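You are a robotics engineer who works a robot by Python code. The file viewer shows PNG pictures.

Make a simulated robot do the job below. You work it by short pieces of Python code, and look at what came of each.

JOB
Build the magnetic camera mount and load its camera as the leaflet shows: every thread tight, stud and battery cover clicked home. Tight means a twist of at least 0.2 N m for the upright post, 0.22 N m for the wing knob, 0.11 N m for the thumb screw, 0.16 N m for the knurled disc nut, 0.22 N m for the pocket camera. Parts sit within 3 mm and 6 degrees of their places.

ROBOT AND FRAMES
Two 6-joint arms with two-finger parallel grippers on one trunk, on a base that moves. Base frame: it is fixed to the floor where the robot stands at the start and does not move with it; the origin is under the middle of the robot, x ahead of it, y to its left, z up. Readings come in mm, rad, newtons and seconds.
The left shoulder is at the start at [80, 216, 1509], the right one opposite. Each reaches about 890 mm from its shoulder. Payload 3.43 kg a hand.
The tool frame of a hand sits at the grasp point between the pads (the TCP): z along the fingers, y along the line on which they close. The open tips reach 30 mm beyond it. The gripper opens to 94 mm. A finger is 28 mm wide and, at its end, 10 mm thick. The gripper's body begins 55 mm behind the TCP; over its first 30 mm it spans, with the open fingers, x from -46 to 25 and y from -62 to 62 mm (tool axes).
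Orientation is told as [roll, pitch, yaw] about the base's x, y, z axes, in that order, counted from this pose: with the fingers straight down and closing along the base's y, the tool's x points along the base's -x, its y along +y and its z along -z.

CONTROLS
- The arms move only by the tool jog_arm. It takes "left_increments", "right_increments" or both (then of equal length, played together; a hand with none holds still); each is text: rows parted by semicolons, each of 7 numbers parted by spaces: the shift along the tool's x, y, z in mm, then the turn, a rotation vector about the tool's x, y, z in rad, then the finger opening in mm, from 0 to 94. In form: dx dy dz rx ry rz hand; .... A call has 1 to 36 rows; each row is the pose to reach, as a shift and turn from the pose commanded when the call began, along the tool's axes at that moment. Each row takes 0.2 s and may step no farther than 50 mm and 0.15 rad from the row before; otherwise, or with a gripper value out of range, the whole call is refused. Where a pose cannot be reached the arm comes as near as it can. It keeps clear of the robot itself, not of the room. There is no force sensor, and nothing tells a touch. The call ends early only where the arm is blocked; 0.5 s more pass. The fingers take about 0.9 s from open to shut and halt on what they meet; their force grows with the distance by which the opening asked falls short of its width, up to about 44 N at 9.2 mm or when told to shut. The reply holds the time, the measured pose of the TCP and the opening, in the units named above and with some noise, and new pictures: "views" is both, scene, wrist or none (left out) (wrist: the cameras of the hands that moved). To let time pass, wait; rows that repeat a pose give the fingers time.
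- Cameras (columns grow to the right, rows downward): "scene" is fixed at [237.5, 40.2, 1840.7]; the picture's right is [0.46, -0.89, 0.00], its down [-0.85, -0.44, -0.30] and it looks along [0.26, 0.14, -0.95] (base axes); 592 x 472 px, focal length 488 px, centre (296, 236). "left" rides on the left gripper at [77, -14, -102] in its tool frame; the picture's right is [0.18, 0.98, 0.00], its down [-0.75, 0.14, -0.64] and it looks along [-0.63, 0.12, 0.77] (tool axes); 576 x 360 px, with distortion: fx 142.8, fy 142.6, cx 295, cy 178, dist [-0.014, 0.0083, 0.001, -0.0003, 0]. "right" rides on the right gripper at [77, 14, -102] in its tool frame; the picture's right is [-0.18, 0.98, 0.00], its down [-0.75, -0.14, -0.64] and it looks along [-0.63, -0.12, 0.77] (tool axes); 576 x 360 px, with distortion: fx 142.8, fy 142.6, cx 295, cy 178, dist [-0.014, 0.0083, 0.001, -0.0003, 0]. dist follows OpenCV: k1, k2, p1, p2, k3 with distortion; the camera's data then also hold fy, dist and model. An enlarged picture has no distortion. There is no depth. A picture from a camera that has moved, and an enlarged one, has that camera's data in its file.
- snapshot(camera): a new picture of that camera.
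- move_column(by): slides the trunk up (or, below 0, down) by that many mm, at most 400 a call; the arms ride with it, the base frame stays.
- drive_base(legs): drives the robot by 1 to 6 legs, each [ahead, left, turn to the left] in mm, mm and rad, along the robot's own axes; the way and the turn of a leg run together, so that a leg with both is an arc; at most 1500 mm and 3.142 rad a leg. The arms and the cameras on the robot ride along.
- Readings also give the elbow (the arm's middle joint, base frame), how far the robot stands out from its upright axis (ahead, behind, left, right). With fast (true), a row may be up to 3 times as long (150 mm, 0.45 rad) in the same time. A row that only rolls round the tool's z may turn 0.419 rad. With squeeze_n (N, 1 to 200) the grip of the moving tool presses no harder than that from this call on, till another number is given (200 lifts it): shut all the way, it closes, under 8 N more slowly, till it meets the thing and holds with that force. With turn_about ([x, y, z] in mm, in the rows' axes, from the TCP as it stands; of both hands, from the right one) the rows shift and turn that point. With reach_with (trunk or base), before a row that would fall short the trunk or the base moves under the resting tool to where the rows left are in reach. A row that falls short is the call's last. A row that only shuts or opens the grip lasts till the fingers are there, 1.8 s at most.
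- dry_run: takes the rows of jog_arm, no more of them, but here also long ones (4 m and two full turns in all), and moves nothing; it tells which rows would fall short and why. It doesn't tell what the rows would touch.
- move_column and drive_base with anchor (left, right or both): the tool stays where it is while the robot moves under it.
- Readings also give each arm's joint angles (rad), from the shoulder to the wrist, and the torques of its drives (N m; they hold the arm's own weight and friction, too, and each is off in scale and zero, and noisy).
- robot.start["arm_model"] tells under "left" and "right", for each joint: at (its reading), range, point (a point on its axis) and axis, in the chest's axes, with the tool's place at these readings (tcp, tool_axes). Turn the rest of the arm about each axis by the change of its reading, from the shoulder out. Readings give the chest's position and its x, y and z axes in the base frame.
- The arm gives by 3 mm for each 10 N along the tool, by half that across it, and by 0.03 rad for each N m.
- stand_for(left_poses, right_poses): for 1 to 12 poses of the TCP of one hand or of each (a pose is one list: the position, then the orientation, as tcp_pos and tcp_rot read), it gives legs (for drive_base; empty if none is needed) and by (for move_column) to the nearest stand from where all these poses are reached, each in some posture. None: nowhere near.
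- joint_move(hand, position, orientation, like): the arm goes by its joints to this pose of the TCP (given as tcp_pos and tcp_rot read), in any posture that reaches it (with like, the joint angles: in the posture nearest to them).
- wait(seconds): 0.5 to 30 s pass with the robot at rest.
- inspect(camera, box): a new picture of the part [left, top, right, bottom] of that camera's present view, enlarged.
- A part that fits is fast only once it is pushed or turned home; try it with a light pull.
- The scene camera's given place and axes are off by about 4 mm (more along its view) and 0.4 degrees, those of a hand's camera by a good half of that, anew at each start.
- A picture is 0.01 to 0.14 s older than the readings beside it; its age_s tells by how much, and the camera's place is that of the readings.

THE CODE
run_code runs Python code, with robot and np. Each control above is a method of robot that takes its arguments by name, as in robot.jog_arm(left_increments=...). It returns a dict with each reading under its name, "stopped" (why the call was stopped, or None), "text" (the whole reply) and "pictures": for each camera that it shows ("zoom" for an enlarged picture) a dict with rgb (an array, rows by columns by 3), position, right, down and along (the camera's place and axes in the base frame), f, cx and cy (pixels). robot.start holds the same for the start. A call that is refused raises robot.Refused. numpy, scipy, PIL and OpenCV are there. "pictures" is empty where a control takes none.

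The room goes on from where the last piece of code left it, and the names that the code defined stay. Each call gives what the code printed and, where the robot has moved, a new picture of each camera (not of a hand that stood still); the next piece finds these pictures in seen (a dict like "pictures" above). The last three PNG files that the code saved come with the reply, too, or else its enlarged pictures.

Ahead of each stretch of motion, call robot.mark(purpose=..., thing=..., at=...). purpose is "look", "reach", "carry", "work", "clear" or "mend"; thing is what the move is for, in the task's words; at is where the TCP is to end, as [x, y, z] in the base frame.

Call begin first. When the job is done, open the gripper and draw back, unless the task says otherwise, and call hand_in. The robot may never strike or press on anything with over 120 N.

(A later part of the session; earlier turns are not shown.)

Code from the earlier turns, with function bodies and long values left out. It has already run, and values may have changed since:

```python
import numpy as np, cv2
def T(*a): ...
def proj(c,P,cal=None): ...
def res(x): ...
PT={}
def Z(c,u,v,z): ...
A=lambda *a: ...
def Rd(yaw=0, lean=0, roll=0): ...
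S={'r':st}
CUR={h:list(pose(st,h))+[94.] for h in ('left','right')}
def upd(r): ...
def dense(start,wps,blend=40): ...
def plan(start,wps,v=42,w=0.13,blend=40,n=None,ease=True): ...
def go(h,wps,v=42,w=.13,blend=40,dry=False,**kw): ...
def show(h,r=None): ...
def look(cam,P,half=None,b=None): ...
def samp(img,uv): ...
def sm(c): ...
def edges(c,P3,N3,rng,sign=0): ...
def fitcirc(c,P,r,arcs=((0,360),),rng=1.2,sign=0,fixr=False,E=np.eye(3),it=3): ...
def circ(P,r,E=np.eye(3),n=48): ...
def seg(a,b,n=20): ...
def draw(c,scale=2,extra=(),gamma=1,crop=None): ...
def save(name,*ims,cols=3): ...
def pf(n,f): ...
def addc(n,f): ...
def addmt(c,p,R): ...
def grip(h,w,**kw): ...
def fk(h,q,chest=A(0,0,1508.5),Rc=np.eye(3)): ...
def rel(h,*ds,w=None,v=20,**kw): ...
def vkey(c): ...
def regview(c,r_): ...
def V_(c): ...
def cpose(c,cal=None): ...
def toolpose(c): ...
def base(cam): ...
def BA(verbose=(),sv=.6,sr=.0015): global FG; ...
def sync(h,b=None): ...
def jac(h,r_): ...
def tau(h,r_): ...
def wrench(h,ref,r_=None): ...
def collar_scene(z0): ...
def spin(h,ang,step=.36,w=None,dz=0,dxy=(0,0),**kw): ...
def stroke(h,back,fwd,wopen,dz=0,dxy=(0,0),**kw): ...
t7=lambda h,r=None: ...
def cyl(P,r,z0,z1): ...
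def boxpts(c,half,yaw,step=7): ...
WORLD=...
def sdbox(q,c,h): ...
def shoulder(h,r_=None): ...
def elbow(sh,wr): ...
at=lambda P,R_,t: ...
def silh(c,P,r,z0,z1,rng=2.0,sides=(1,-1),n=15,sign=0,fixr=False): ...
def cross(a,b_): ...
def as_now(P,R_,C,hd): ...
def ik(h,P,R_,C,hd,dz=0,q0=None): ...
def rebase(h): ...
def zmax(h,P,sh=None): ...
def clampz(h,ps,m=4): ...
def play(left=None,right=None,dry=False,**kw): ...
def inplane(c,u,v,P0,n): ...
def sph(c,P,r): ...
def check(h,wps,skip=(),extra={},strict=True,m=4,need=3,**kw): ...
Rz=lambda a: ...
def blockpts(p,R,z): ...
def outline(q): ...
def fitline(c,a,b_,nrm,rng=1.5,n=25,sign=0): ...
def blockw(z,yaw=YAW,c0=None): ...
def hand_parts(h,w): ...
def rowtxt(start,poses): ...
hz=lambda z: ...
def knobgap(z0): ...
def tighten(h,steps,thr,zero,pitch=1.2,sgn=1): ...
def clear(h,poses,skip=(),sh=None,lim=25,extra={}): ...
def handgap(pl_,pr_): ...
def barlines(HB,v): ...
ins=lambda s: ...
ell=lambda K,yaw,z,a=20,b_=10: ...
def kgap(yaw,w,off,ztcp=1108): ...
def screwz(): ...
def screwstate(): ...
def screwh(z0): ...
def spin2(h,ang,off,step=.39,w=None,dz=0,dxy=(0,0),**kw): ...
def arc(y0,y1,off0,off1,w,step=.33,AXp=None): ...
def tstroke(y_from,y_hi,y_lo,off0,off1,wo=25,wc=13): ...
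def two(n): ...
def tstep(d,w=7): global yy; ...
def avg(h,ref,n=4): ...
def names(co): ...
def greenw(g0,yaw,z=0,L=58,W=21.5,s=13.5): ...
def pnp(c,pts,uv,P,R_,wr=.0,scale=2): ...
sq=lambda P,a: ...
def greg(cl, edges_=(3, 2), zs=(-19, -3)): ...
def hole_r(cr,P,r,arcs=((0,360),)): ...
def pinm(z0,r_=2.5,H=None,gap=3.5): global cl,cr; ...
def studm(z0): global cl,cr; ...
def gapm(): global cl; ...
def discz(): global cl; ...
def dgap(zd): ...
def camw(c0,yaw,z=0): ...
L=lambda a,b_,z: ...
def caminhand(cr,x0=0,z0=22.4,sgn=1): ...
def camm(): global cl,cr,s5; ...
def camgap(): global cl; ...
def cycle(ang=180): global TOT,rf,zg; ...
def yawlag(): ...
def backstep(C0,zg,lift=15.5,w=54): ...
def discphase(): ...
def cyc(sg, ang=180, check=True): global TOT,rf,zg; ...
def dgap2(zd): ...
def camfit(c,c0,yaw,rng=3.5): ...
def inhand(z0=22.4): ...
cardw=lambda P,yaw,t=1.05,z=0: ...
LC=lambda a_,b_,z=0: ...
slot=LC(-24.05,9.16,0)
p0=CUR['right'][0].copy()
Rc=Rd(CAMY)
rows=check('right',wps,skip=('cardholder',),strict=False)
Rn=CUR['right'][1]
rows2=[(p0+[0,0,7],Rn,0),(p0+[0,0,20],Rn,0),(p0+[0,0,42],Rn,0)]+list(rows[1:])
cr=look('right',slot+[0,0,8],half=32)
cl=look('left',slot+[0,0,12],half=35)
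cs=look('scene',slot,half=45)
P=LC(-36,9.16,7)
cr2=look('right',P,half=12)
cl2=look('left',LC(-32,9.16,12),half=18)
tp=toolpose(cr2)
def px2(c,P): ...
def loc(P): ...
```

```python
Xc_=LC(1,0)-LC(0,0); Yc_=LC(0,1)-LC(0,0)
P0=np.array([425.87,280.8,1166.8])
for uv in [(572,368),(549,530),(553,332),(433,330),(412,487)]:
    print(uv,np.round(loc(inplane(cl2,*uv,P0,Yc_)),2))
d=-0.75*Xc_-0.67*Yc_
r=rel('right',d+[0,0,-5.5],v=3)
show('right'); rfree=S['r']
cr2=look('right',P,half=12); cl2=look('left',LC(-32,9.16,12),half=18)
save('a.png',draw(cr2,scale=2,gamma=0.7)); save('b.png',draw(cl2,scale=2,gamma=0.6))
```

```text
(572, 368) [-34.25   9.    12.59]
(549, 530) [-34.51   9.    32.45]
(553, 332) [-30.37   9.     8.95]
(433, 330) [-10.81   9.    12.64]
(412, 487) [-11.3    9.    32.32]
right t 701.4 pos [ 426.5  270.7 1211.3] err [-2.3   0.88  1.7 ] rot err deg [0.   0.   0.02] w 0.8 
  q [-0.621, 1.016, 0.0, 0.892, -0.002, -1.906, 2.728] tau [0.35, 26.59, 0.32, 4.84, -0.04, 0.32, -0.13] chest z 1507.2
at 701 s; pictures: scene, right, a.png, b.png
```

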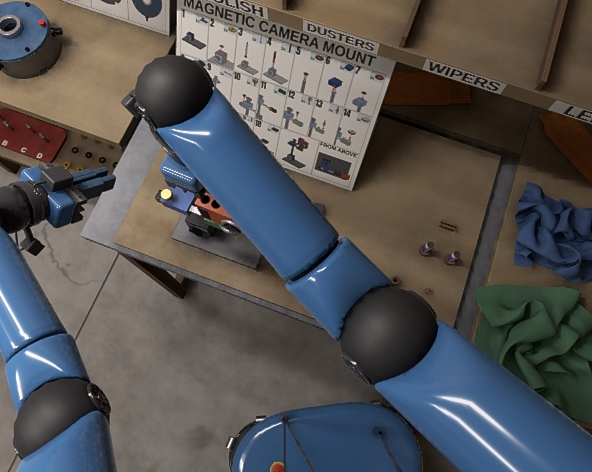

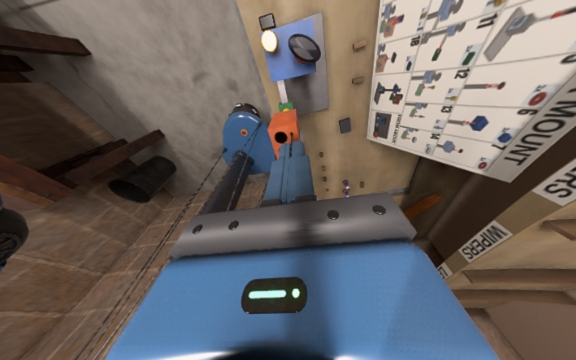

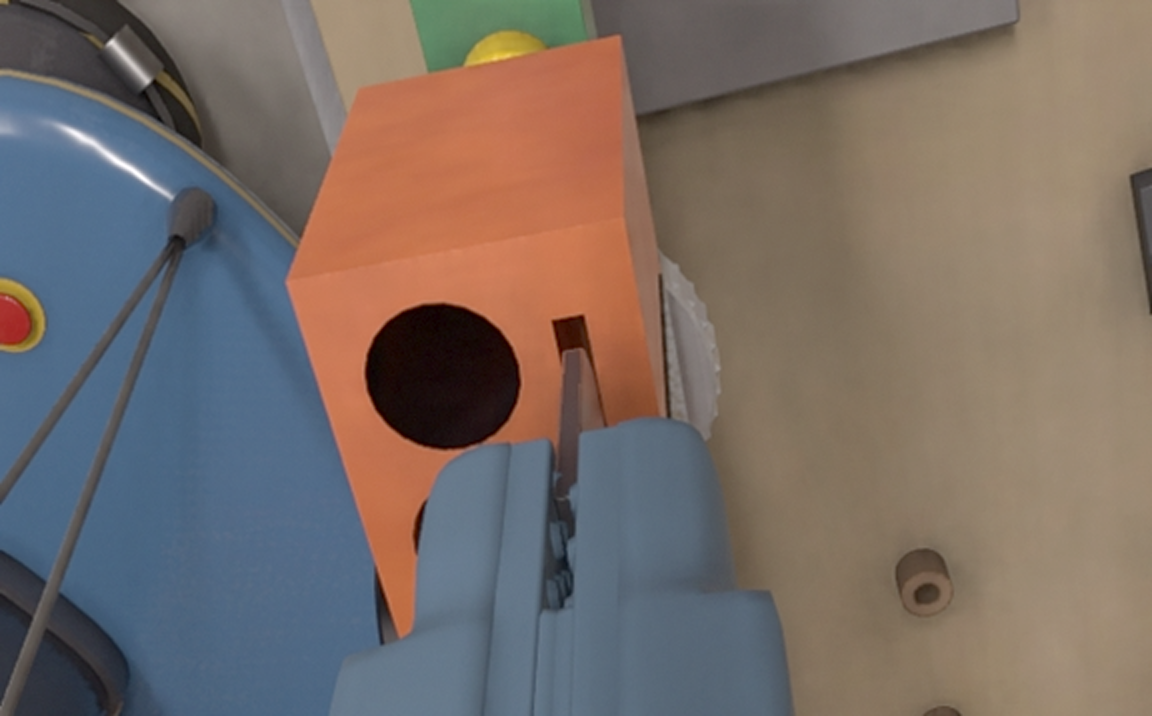

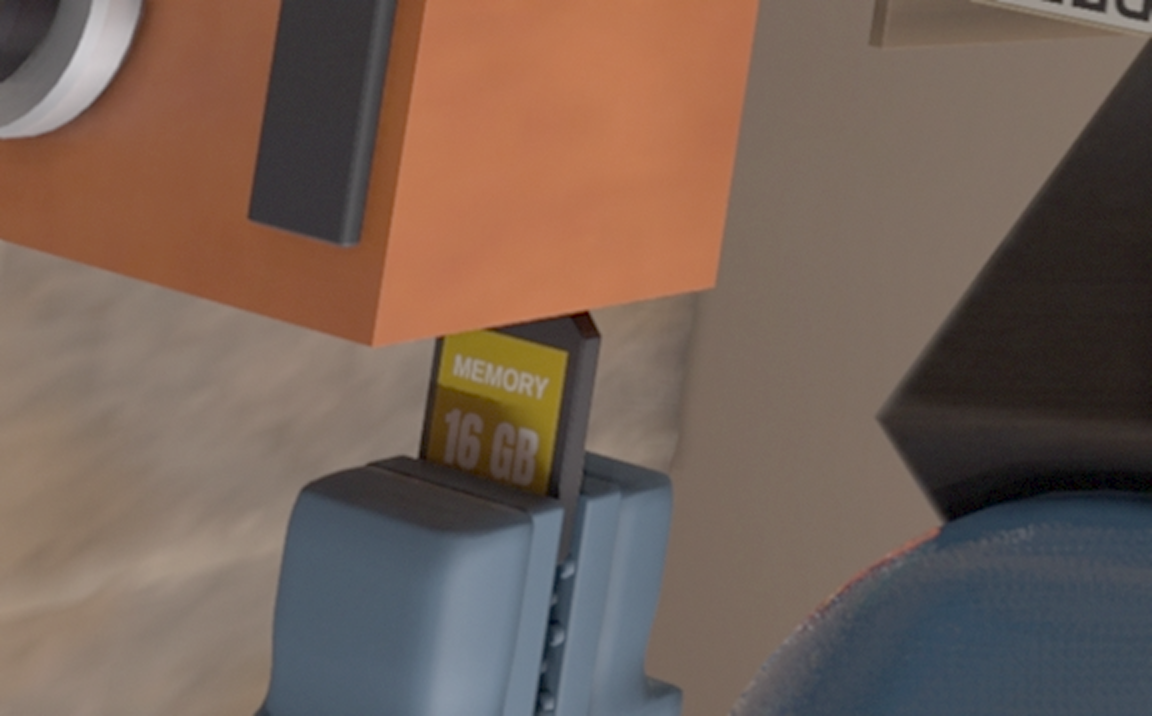

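```python
def rel2cam(c1,c2,k1,k2,pts):
    A_=T((c1,*k1[0]),(c2,*k1[1]))[0]; B_=T((c1,*k2[0]),(c2,*k2[1]))[0]
    m=(A_+B_)/2; s_=np.linalg.norm(B_-A_)/32
    print('corners',np.round(A_,2),np.round(B_,2),round(s_,4))
    out=[]
    for a_,b_ in pts:
        o=T((c1,*a_),(c2,*b_)); d=(o[0]-m)
        q=np.array([d@Xc_-45,d@Yc_,d[2]]); out.append(q); print(np.round(q,2),o[1])
    return out
rel2cam(cr2,cl2,((287,281),(373,346)),((624,217),(715,287)),[((564,352),(581,339)),((584,349),(599,336))])
for uv in [(287,281),(624,217),(552,321),(584,316)]:
    print(uv, np.round(loc(Z(cr2,*uv,1155)),2))
```

```text
corners [ 399.08  289.29 1155.01] [ 430.91  291.71 1155.3 ] 0.9976
[-36.17   8.6    6.62] [0.61, 0.61]
[-36.14  10.45   6.69] [0.62, 0.62]
(287, 281) [-46.02 -16.66   0.3 ]
(624, 217) [-46.05  15.21   0.3 ]
(552, 321) [-37.72   6.78   0.3 ]
(584, 316) [-37.64   9.85   0.3 ]
at 701 s; pictures: none, as the robot has not moved
```

```python
robot.mark(purpose='work',thing='memory card',at=[426.5,270.7,1187])
d=-0.35*Yc_
r=rel('right',d+[0,0,-1],d+[0,0,-7],v=2)
show('right'); print(wrench('right',rfree))
cr2=look('right',P,half=12); cl2=look('left',LC(-32,9.16,12),half=18)
save('a.png',draw(cr2,scale=2,gamma=0.7)); save('b.png',draw(cl2,scale=2,gamma=0.6))
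```

```text
right t 702.5 pos [ 426.5  271.3 1204.9] err [-1.95  1.5   2.3 ] rot err deg [-0.11 -0.01  0.02] w 0.8 
  q [-0.623, 1.012, 0.0, 0.876, -0.002, -1.888, 2.728] tau [-0.11, 26.31, 0.46, 4.94, -0.07, 0.4, -0.1] chest z 1507.2
[-1.   -0.57 -0.34  0.19 -0.25 -0.03]
at 703 s; pictures: scene, right, a.png, b.png
```

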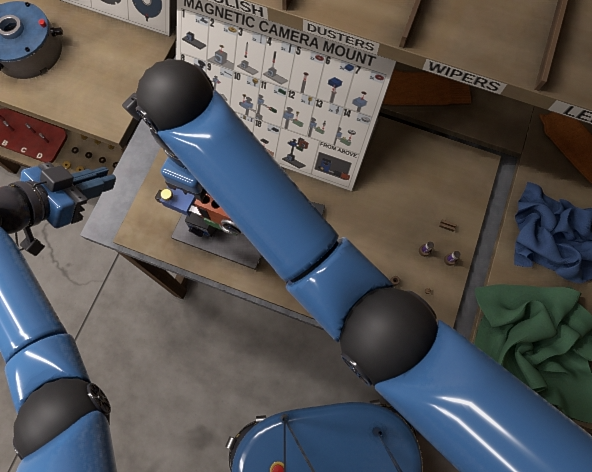

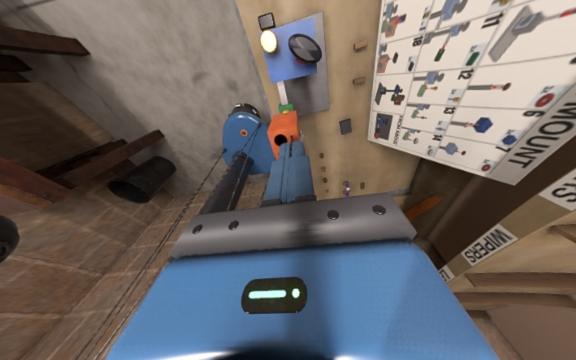

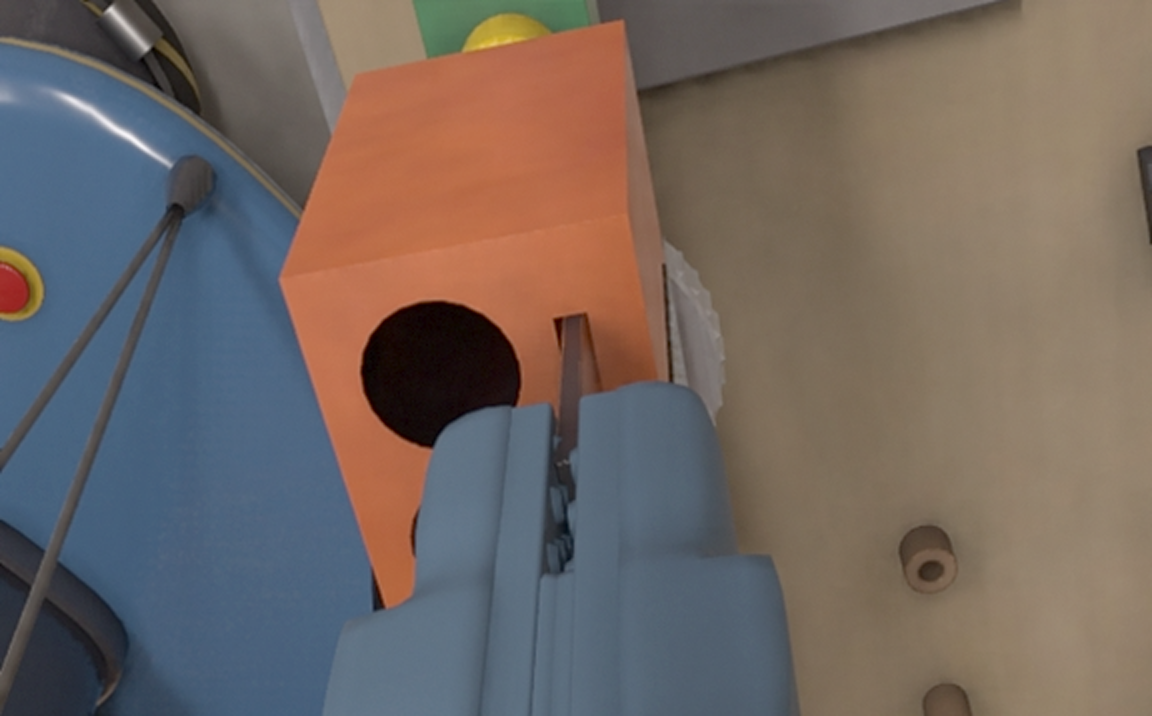

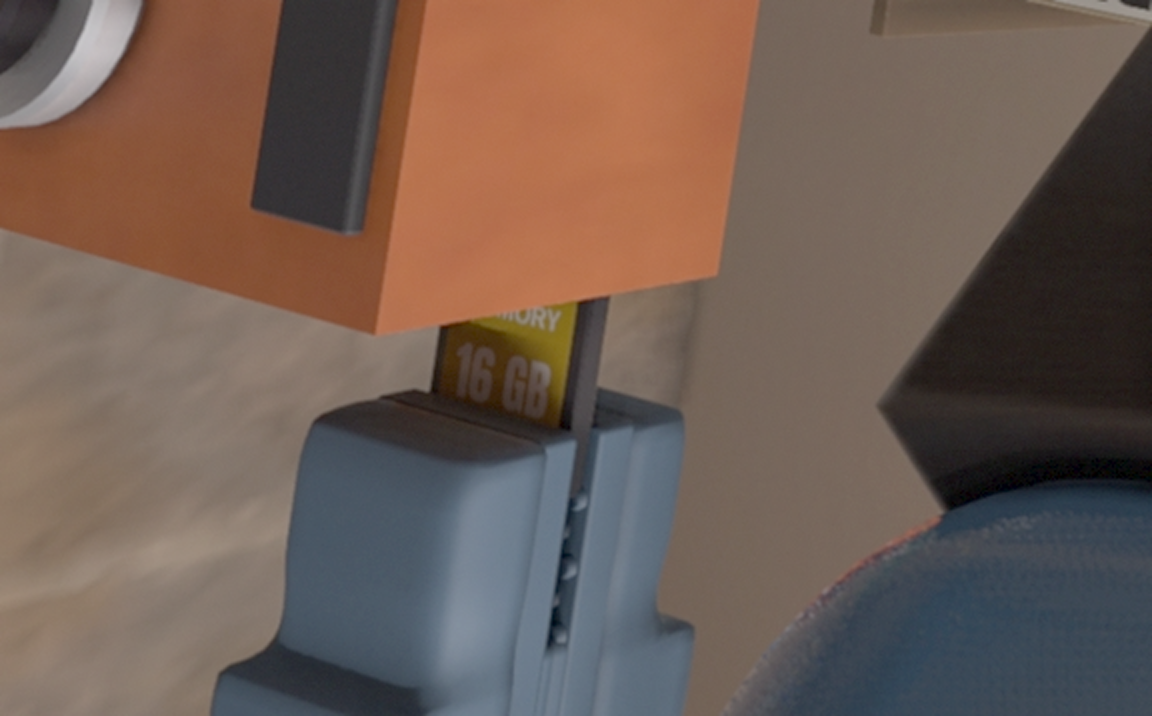

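```python
d=-0.2*Yc_+0.4*Xc_
r=rel('right',d+[0,0,-1],d+[0,0,-9],v=3)
show('right'); w_=wrench('right',rfree); print(w_)
if abs(w_[2])<6:
    r=rel('right',[0,0,-8.3],v=3)
    show('right'); print(wrench('right',rfree))
cr2=look('right',P,half=12); cl2=look('left',LC(-32,9.16,12),half=18)
save('a.png',draw(cr2,scale=2,gamma=0.7)); save('b.png',draw(cl2,scale=2,gamma=0.6))
```

```text
right t 703.9 pos [ 426.9  269.7 1194.9] err [-1.38  0.32  1.3 ] rot err deg [0.   0.   0.02] w 0.8 
  q [-0.621, 0.998, 0.0, 0.874, -0.002, -1.873, 2.728] tau [0.57, 26.39, 0.42, 4.87, -0.05, 0.4, -0.17] chest z 1507.2
[ 0.28 -0.42 -0.34  0.15  0.01  0.04]
right t 704.9 pos [ 426.   269.6 1188.5] err [-2.28  0.22  3.2 ] rot err deg [-0.11 -0.01  0.02] w 0.8 
  q [-0.623, 0.995, 0.0, 0.857, -0.002, -1.852, 2.728] tau [0.43, 26.06, 0.56, 4.92, -0.01, 0.33, -0.16] chest z 1507.2
[-0.42 -1.69 -0.39  0.36 -0.07  0.03]
at 705 s; pictures: scene, right, a.png, b.png
```

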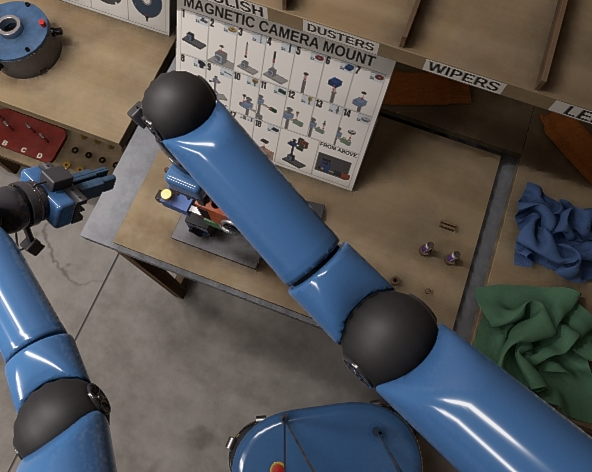

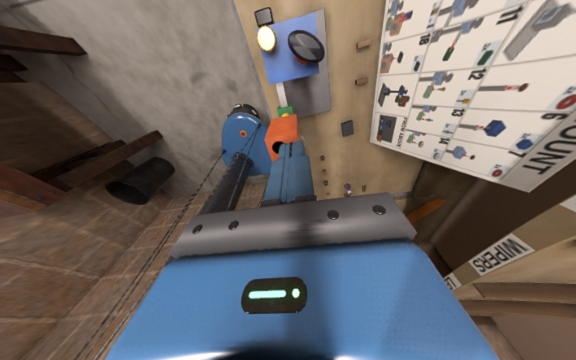

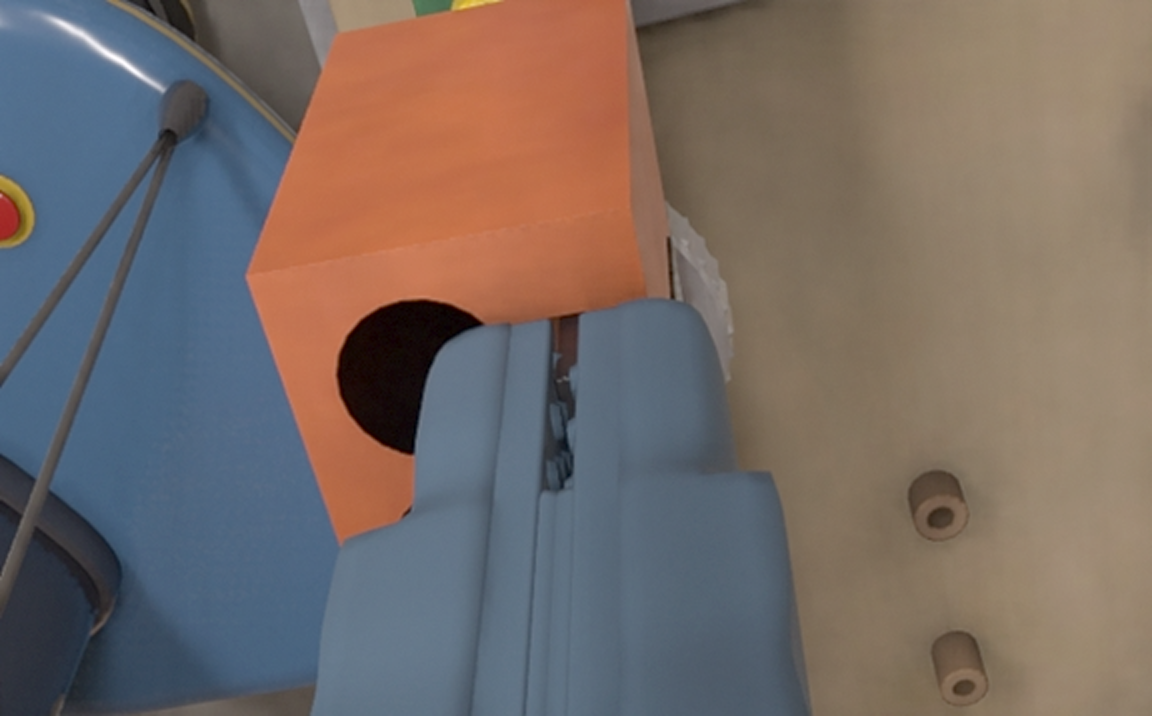

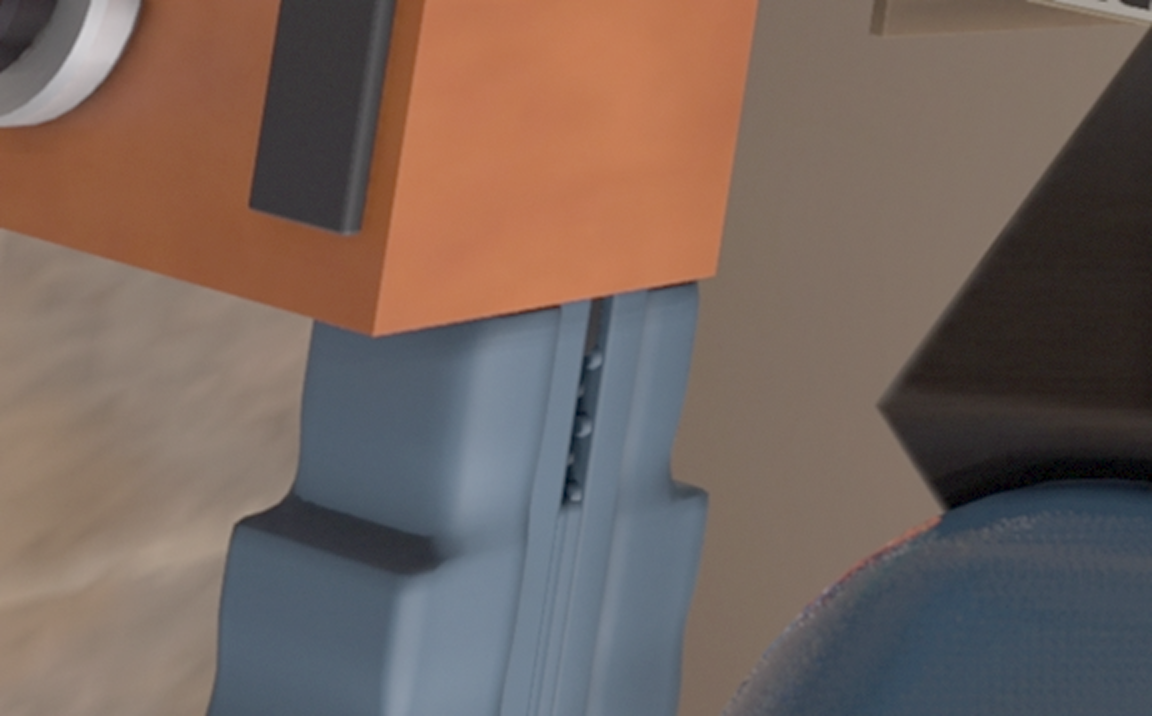

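```python
robot.mark(purpose='clear',thing='memory card',at=[426.5,270,1188])
r=grip('right',26)
show('right')
cr2=look('right',LC(-26,5,0),half=12); cl2=look('left',LC(-32,9.16,12),half=18)
save('a.png',draw(cr2,scale=2,gamma=0.7)); save('b.png',draw(cl2,scale=2,gamma=0.6))
```

```text
right t 706.0 pos [ 426.8  269.3 1187.1] err [-1.48 -0.08  1.8 ] rot err deg [-0.05 -0.12 -0.49] w 25.5 
  q [-0.621, 0.993, 0.0, 0.859, -0.002, -1.852, 2.737] tau [0.75, 26.84, 0.15, 4.66, -0.04, 0.37, -0.2] chest z 1507.2
at 706 s; pictures: scene, right, a.png, b.png
```

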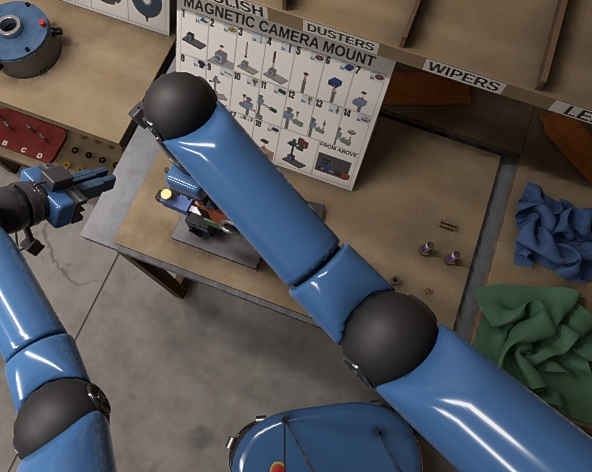

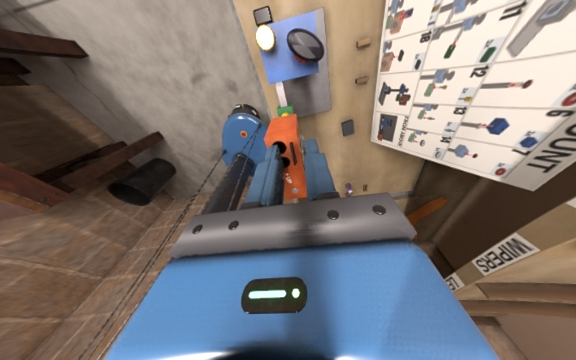

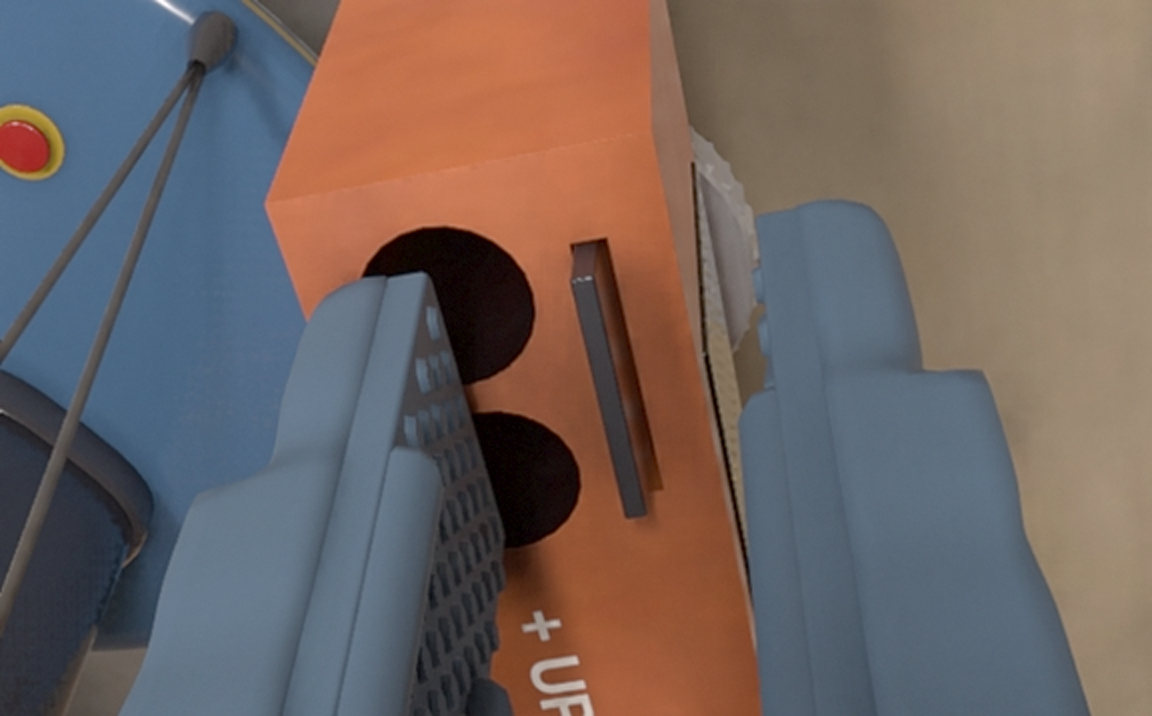

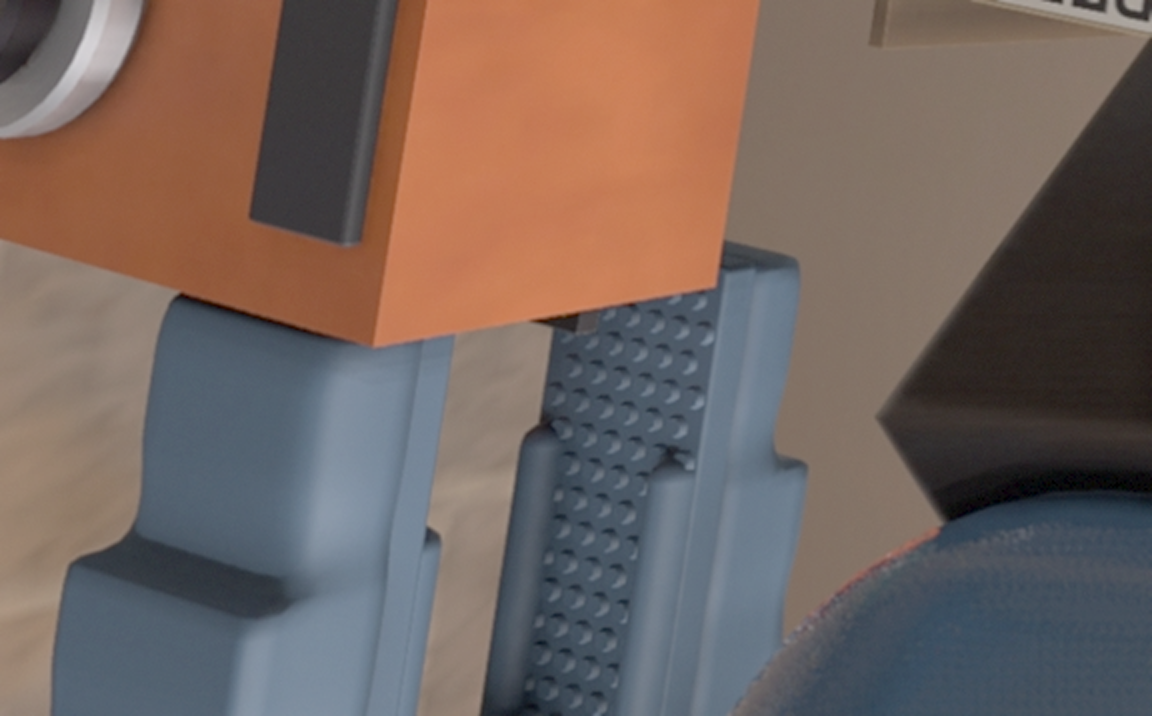

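```python
rel2cam(cr2,cl2,((265,203),(373,346)),((651,131),(717,287)),[((573,283),(579,332)),((593,279),(597,329))])
cs=look('scene',[608,-108,885],half=45)
ex=[circ(PT['bat1'],7),circ(PT['bat2'],7)]
save('a.png',draw(cs,scale=2,gamma=0.8))
print(px2(cs,PT['bat1'])*2,px2(cs,PT['bat2'])*2)
```

```text
corners [ 399.4   288.85 1155.32] [ 431.47  291.22 1155.69] 1.0048
[-36.11   7.98   5.73] [0.27, 0.27]
[-36.19   9.68   5.76] [0.22, 0.22]
[467.09 392.5 ] [782.18 503.71]
at 706 s; pictures: a.png
```

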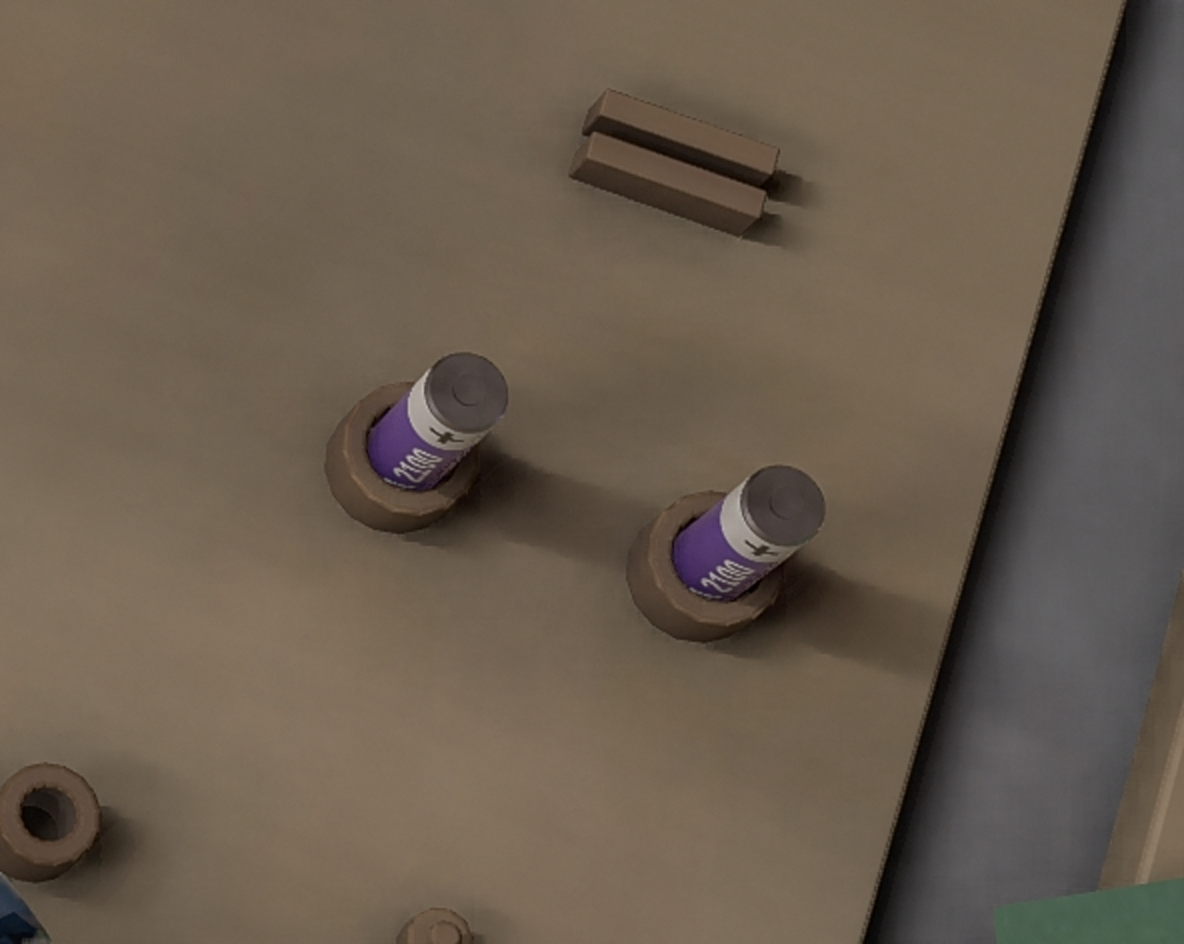

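```python
b1=Z(cs,466,392,901); b2=Z(cs,784,505,901); print(b1,b2)
WORLD['cardon']=np.array([LC(a_,9,z_) for a_ in (-36,-30,-24,-18,-12) for z_ in (2,6)])
p0=CUR['right'][0].copy()
hov=np.array([b1[0]+3.5,b1[1],938.])
wps=[(p0+[0,0,22],Rc,26,10),(p0+[50,-45,22],Rc,26,30),(np.array([560,60,1090]),Rc,26,80),(hov+[0,0,40],Rc,26,25),(hov,Rc,26)]
rows=check('right',wps,skip=(),strict=False)
print(len(rows))
for p,R_,w in rows: print(np.round(p,1), end=' ')
```

```text
[604.7  -81.53 901.  ] [ 611.25 -136.24  901.  ]
clearance (67 rows): {('camon', 'finger'): (4.2, 0), ('cardon', 'finger'): (11.4, 0), ('bat1', 'finger'): (5.5, 66)}
every row is in reach
14
[ 431.8  266.2 1206.4] [ 462.5  238.3 1206.9] [ 486.7  207.1 1194.8] [ 502.5  175.7 1169.3] [ 518.1  144.3 1147.9] [ 533.7  112.9 1127.7] [ 548.4   81.4 1104.8] [ 561.8   49.8 1081.1] [ 574.    18.3 1056.9] [ 585.   -13.3 1032. ] [ 595.7  -44.8 1007.1] [605.9 -74.7 980.2] [608.2 -81.5 950.5] [608.2 -81.5 938. ]
at 706 s; pictures: scene
```

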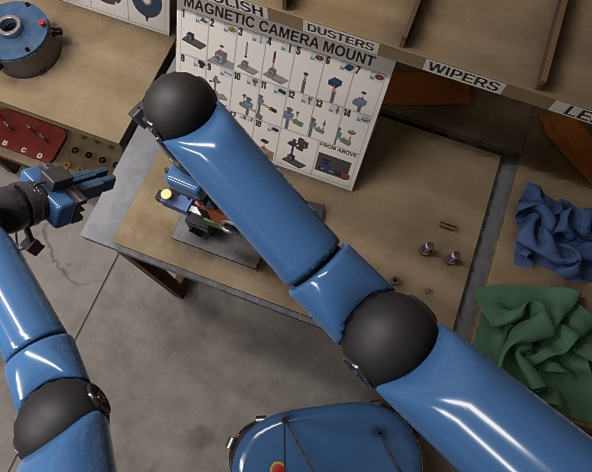

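```python
robot.mark(purpose='reach',thing='first battery',at=[604.7,-81.5,921])
r=play(right=[(p0+[0,0,11],Rc,26)]+list(rows))
show('right'); rfree=S['r']
cr=look('right',b1,half=25)
save('a.png',draw(cr,scale=2,gamma=0.8))
f=fitcirc(cr,b1,7.0,rng=2.5); print(f)
```

```text
right t 709.6 pos [604.1 -82.2 940.4] err [-4.1  -0.67  2.4 ] rot err deg [-0.05 -0.12 -0.49] w 25.5 
  q [0.038, 0.311, 0.0, 1.288, -0.002, -1.599, 2.077] tau [0.19, 16.46, 0.49, 4.85, -0.09, 0.19, -0.08] chest z 1507.2
{'P': array([605.72, -81.26, 901.  ]), 'r': 7.08, 'mad': 0.049, 'ob': ({'position': array([ 613.7,   -5.5, 1043. ]), 'right': array([ 0.99, -0.12,  0.  ]), 'down': array([-0.09, -0.76,  0.64]), 'along': array([-0.08, -0.64, -0.77]), 'f': 848.6, 'cx': 293.7, 'cy': 352.5, 'age_s': 0.101, 'rgb': array([[[110,  91,  71],
        [108,  89,  69],
        [110,  91,  72],
        ...,
        [ 96,  80,  60],
        [ 96,  80,  61],
        [ 95,  78,  60]],

       [[109,  90,  70],
        [109,  90,  71],
        [110,  92,  72],
        ...,
        [ 96,  80,  61],
        [ 97,  80,  62],
        [ 96,  79,  61]],

       [[109,  91,  70],
        [109,  91,  71],
        [109,  91,  72],
        ...,
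        [ 97,  80,  62],
        [ 96,  79,  61],
        [ 96,  78,  60]],

       ...,

       [[103,  84,  64],
        [103,  84,  64],
        [104,  86,  65],
        ...,
        [ 31,  28,  27],
        [ 32,  29,  29],
        [ 29,  26,  26]],

       [[103,  84,  64],
        [103,  84,  64],
        [104,  86,  65],
        ...,
        [ 32,  30,  29],
        [ 32,  29,  28],
        [ 32,  29,  29]],

       [[102,  83,  62],
        [103,  85,  64],
        [104,  85,  64],
        ...,
        [ 33,  31,  30],
        [ 32,  30,  29],
        [ 33,  31,  29]]], shape=(358, 576, 3), dtype=uint8), 'name': 'right', '_g': array([[[167.  , 151.83, 134.04],
        [166.75, 151.61, 134.01],
        [166.96, 152.11, 134.68],
        ...,
        [156.5 , 142.77, 124.4 ],
        [156.42, 142.42, 124.49],
        [156.08, 141.68, 124.21]],

       [[166.81, 151.83, 133.94],
        [166.8 , 151.91, 134.35],
        [166.95, 152.38, 134.88],
        ...,
        [156.59, 142.7 , 124.82],
        [156.64, 142.38, 124.83],
        [156.41, 141.79, 124.47]],

       [[166.61, 152.17, 133.92],
        [166.71, 152.24, 134.52],
        [166.8 , 152.48, 134.97],
        ...,
        [156.47, 142.6 , 125.01],
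        [156.49, 142.1 , 124.64],
        [156.45, 141.52, 124.19]],

       ...,

       [[162.07, 146.38, 127.76],
        [162.25, 146.73, 128.  ],
        [162.57, 147.4 , 128.58],
        ...,
        [ 89.69,  84.86,  83.37],
        [ 88.86,  83.97,  82.96],
        [ 87.78,  82.84,  82.15]],

       [[161.94, 146.29, 127.4 ],
        [162.21, 146.78, 127.83],
        [162.59, 147.46, 128.47],
        ...,
        [ 90.31,  86.84,  85.62],
        [ 90.1 ,  86.25,  85.13],
        [ 89.77,  85.75,  84.87]],

       [[161.67, 146.08, 126.69],
        [162.13, 146.8 , 127.48],
        [162.71, 147.4 , 128.27],
        ...,
        [ 91.03,  88.07,  86.71],
        [ 90.8 ,  87.64,  86.03],
        [ 91.02,  87.78,  85.85]]], shape=(358, 576, 3)), 'ov': [array([[612.79, -81.26, 901.  ],
       [612.77, -80.64, 901.  ],
       [612.69, -80.03, 901.  ],
       [612.55, -79.43, 901.  ],
       [612.37, -78.84, 901.  ],
       [612.13, -78.27, 901.  ],
       [611.85, -77.72, 901.  ],
       [611.51, -77.2 , 901.  ],
       [611.14, -76.71, 901.  ],
       [610.72, -76.25, 901.  ],
       [610.27, -75.83, 901.  ],
       [609.78, -75.46, 901.  ],
       [609.26, -75.13, 901.  ],
       [608.71, -74.84, 901.  ],
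       [608.14, -74.61, 901.  ],
       [607.55, -74.42, 901.  ],
       [606.95, -74.29, 901.  ],
       [606.33, -74.21, 901.  ],
       [605.72, -74.18, 901.  ],
       [605.1 , -74.21, 901.  ],
       [604.49, -74.29, 901.  ],
       [603.88, -74.42, 901.  ],
       [603.3 , -74.61, 901.  ],
       [602.72, -74.84, 901.  ],
       [602.18, -75.13, 901.  ],
       [601.66, -75.46, 901.  ],
       [601.17, -75.83, 901.  ],
       [600.71, -76.25, 901.  ],
       [600.29, -76.71, 901.  ],
       [599.92, -77.2 , 901.  ],
       [599.59, -77.72, 901.  ],
       [599.3 , -78.27, 901.  ],
       [599.06, -78.84, 901.  ],
       [598.88, -79.43, 901.  ],
       [598.75, -80.03, 901.  ],
       [598.66, -80.64, 901.  ],
       [598.64, -81.26, 901.  ],
       [598.66, -81.87, 901.  ],
       [598.75, -82.49, 901.  ],
       [598.88, -83.09, 901.  ],
       [599.06, -83.68, 901.  ],
       [599.3 , -84.25, 901.  ],
       [599.59, -84.8 , 901.  ],
       [599.92, -85.32, 901.  ],
       [600.29, -85.81, 901.  ],
       [600.71, -86.26, 901.  ],
       [601.17, -86.68, 901.  ],
       [601.66, -87.06, 901.  ],
       [602.18, -87.39, 901.  ],
       [602.72, -87.67, 901.  ],
       [603.3 , -87.91, 901.  ],
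       [603.88, -88.09, 901.  ],
       [604.49, -88.23, 901.  ],
       [605.1 , -88.31, 901.  ],
       [605.72, -88.34, 901.  ],
       [606.33, -88.31, 901.  ],
       [606.95, -88.23, 901.  ],
       [607.55, -88.09, 901.  ],
       [608.14, -87.91, 901.  ],
       [608.71, -87.67, 901.  ],
       [609.26, -87.39, 901.  ],
       [609.78, -87.06, 901.  ],
       [610.27, -86.68, 901.  ],
       [610.72, -86.26, 901.  ],
       [611.14, -85.81, 901.  ],
       [611.51, -85.32, 901.  ],
       [611.85, -84.8 , 901.  ],
       [612.13, -84.25, 901.  ],
       [612.37, -83.68, 901.  ],
       [612.55, -83.09, 901.  ],
       [612.69, -82.49, 901.  ],
       [612.77, -81.87, 901.  ]])]}, np.float64(293.5160247225663), np.float64(178.95203937987566))}
at 710 s; pictures: scene, right, a.png
```

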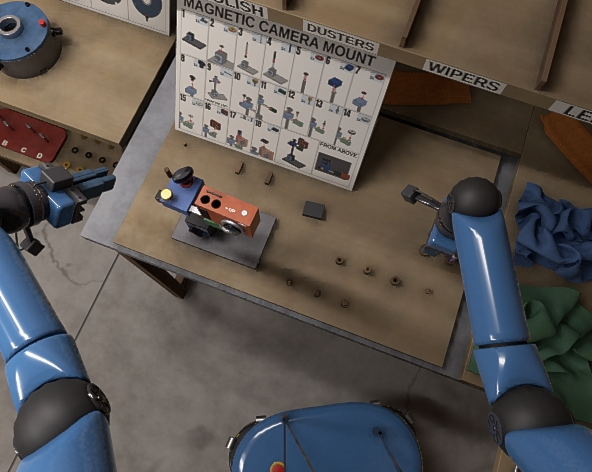

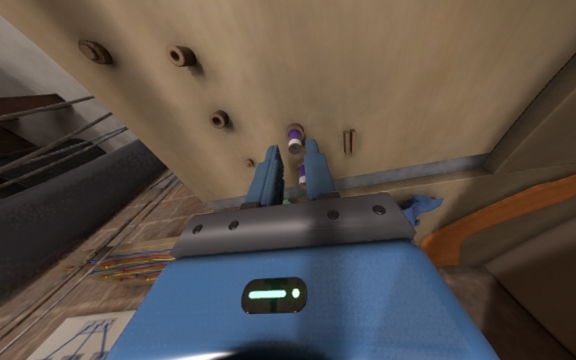

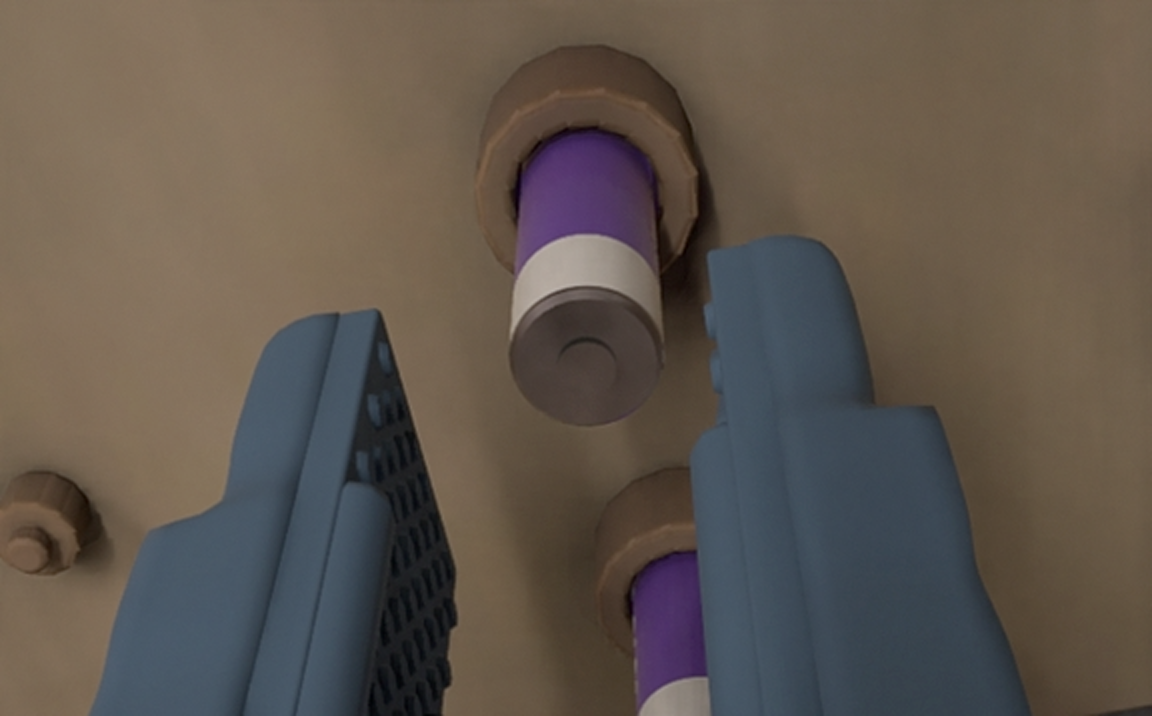

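```python
tp=toolpose(cr); print(tp[0])
d=np.r_[(f['P']-tp[0])[:2],0]; print(d)
r=rel('right',d+[0,0,-8],d+[0,0,-19],v=8,w=22)
show('right'); rfree=S['r']
cr=look('right',b1,half=25)
f=fitcirc(cr,np.array([605.7,-81.3,901]),7.08,rng=2.0); tp=toolpose(cr)
print(f['P'],f['r'],f['mad'],'tool',tp[1].T@(f['P']-tp[0]))
save('a.png',draw(cr,scale=2,gamma=0.8))
```

```text
[604.33 -82.37 940.33]
[1.39 1.11 0.  ]
right t 710.8 pos [606.4 -79.1 920. ] err [-3.19  1.32  1.  ] rot err deg [-0.05 -0.12 -0.03] w 21.9 
  q [0.037, 0.326, 0.0, 1.203, -0.002, -1.529, 2.07] tau [0.21, 16.7, 0.35, 4.55, -0.04, 0.25, -0.1] chest z 1507.2
[605.96 -79.72 901.  ] 7.04 0.065 tool [-0.09 -0.52 19.07]
at 711 s; pictures: scene, right, a.png
```

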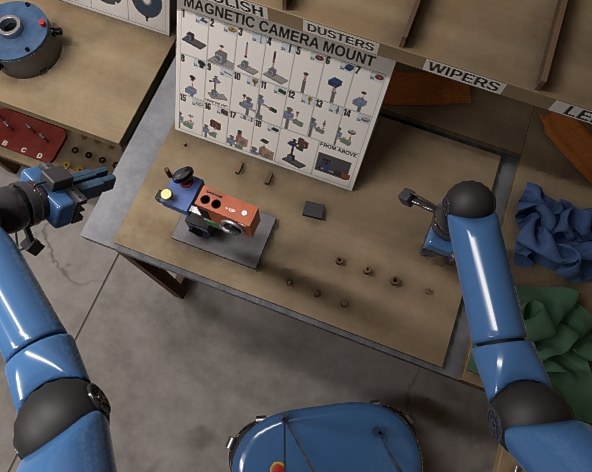

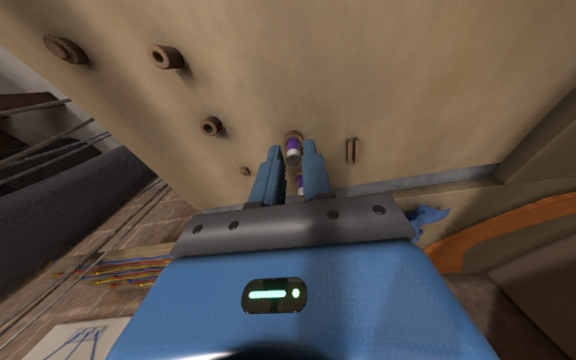

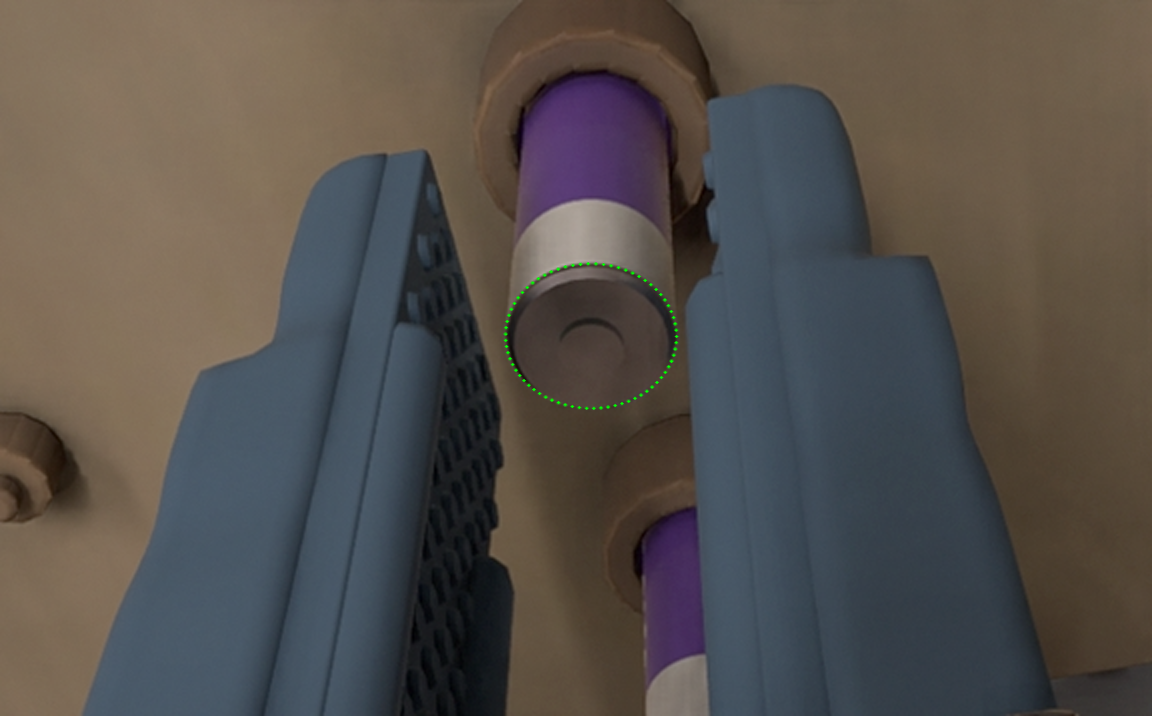

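```python
r=grip('right',6)
show('right'); print(wrench('right',rfree))
cr=look('right',b1,half=25)
f=fitcirc(cr,np.array([606,-79.7,901]),7.04,arcs=((30,150),(210,330)),rng=1.5); tp=toolpose(cr)
print(f['P'],f['r'],f['mad'],'tool',tp[1].T@(f['P']-tp[0]))
save('a.png',draw(cr,scale=2,gamma=0.8))
bay=LC(-15,-4,0); print(bay,zmax('right',bay),zmax('right',LC(-33.1,-4,0)))
WORLD.pop('bat1',None)
p0=CUR['right'][0].copy()
hov=np.array([bay[0]+1.9,bay[1]-0.3,1155+68.6+7-2.3])
wps=[(p0+[0,0,42],Rc,6,4),(p0+[0,0,85],Rc,6,30),(np.array([530,90,1190]),Rc,6,80),(hov+[22,-32,13],Rc,6,20),(hov+[0,0,9],Rc,6,6),(hov,Rc,6)]
rows=check('right',wps,skip=(),strict=False)
for p,R_,w in rows: print(np.round(p,1), end=' ')
```

```text
right t 712.2 pos [606.1 -79.1 919.7] err [-3.49  1.32  0.7 ] rot err deg [-0.05 -0.06 -0.03] w 12.6 
  q [0.037, 0.326, 0.0, 1.203, -0.002, -1.529, 2.072] tau [0.76, 16.43, 0.06, 4.8, 0.02, 0.35, -0.17] chest z 1507.2
[-0.51 -1.85  0.53  0.48 -0.15  0.07]
[606.2  -79.74 901.  ] 7.0 0.074 tool [-0.16  0.04 18.76]
[ 414.4   259.53 1154.7 ] 1235.3272023941377 1272.5184439736317
clearance (72 rows): {('camon', 'finger'): (-4.8, 62), ('cardon', 'finger'): (14.6, 65)}
every row is in reach
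[609.6 -80.4 941.7] [609.6 -80.4 983.1] [ 602.6  -65.5 1020. ] [ 590.2  -39.  1049.3] [ 577.8  -12.3 1078.3] [ 565.3   14.3 1089.3] [ 552.9   41.  1096.2] [ 538.8   69.  1104.7] [ 521.8   99.1 1115.2] [ 502.4  130.8 1128.5] [ 480.9  163.5 1145.4] [ 459.   196.3 1167.3] [ 436.7  229.5 1196.6] [ 419.2  255.  1226.2] [ 416.3  259.2 1228.3]
at 712 s; pictures: scene, right, a.png
```

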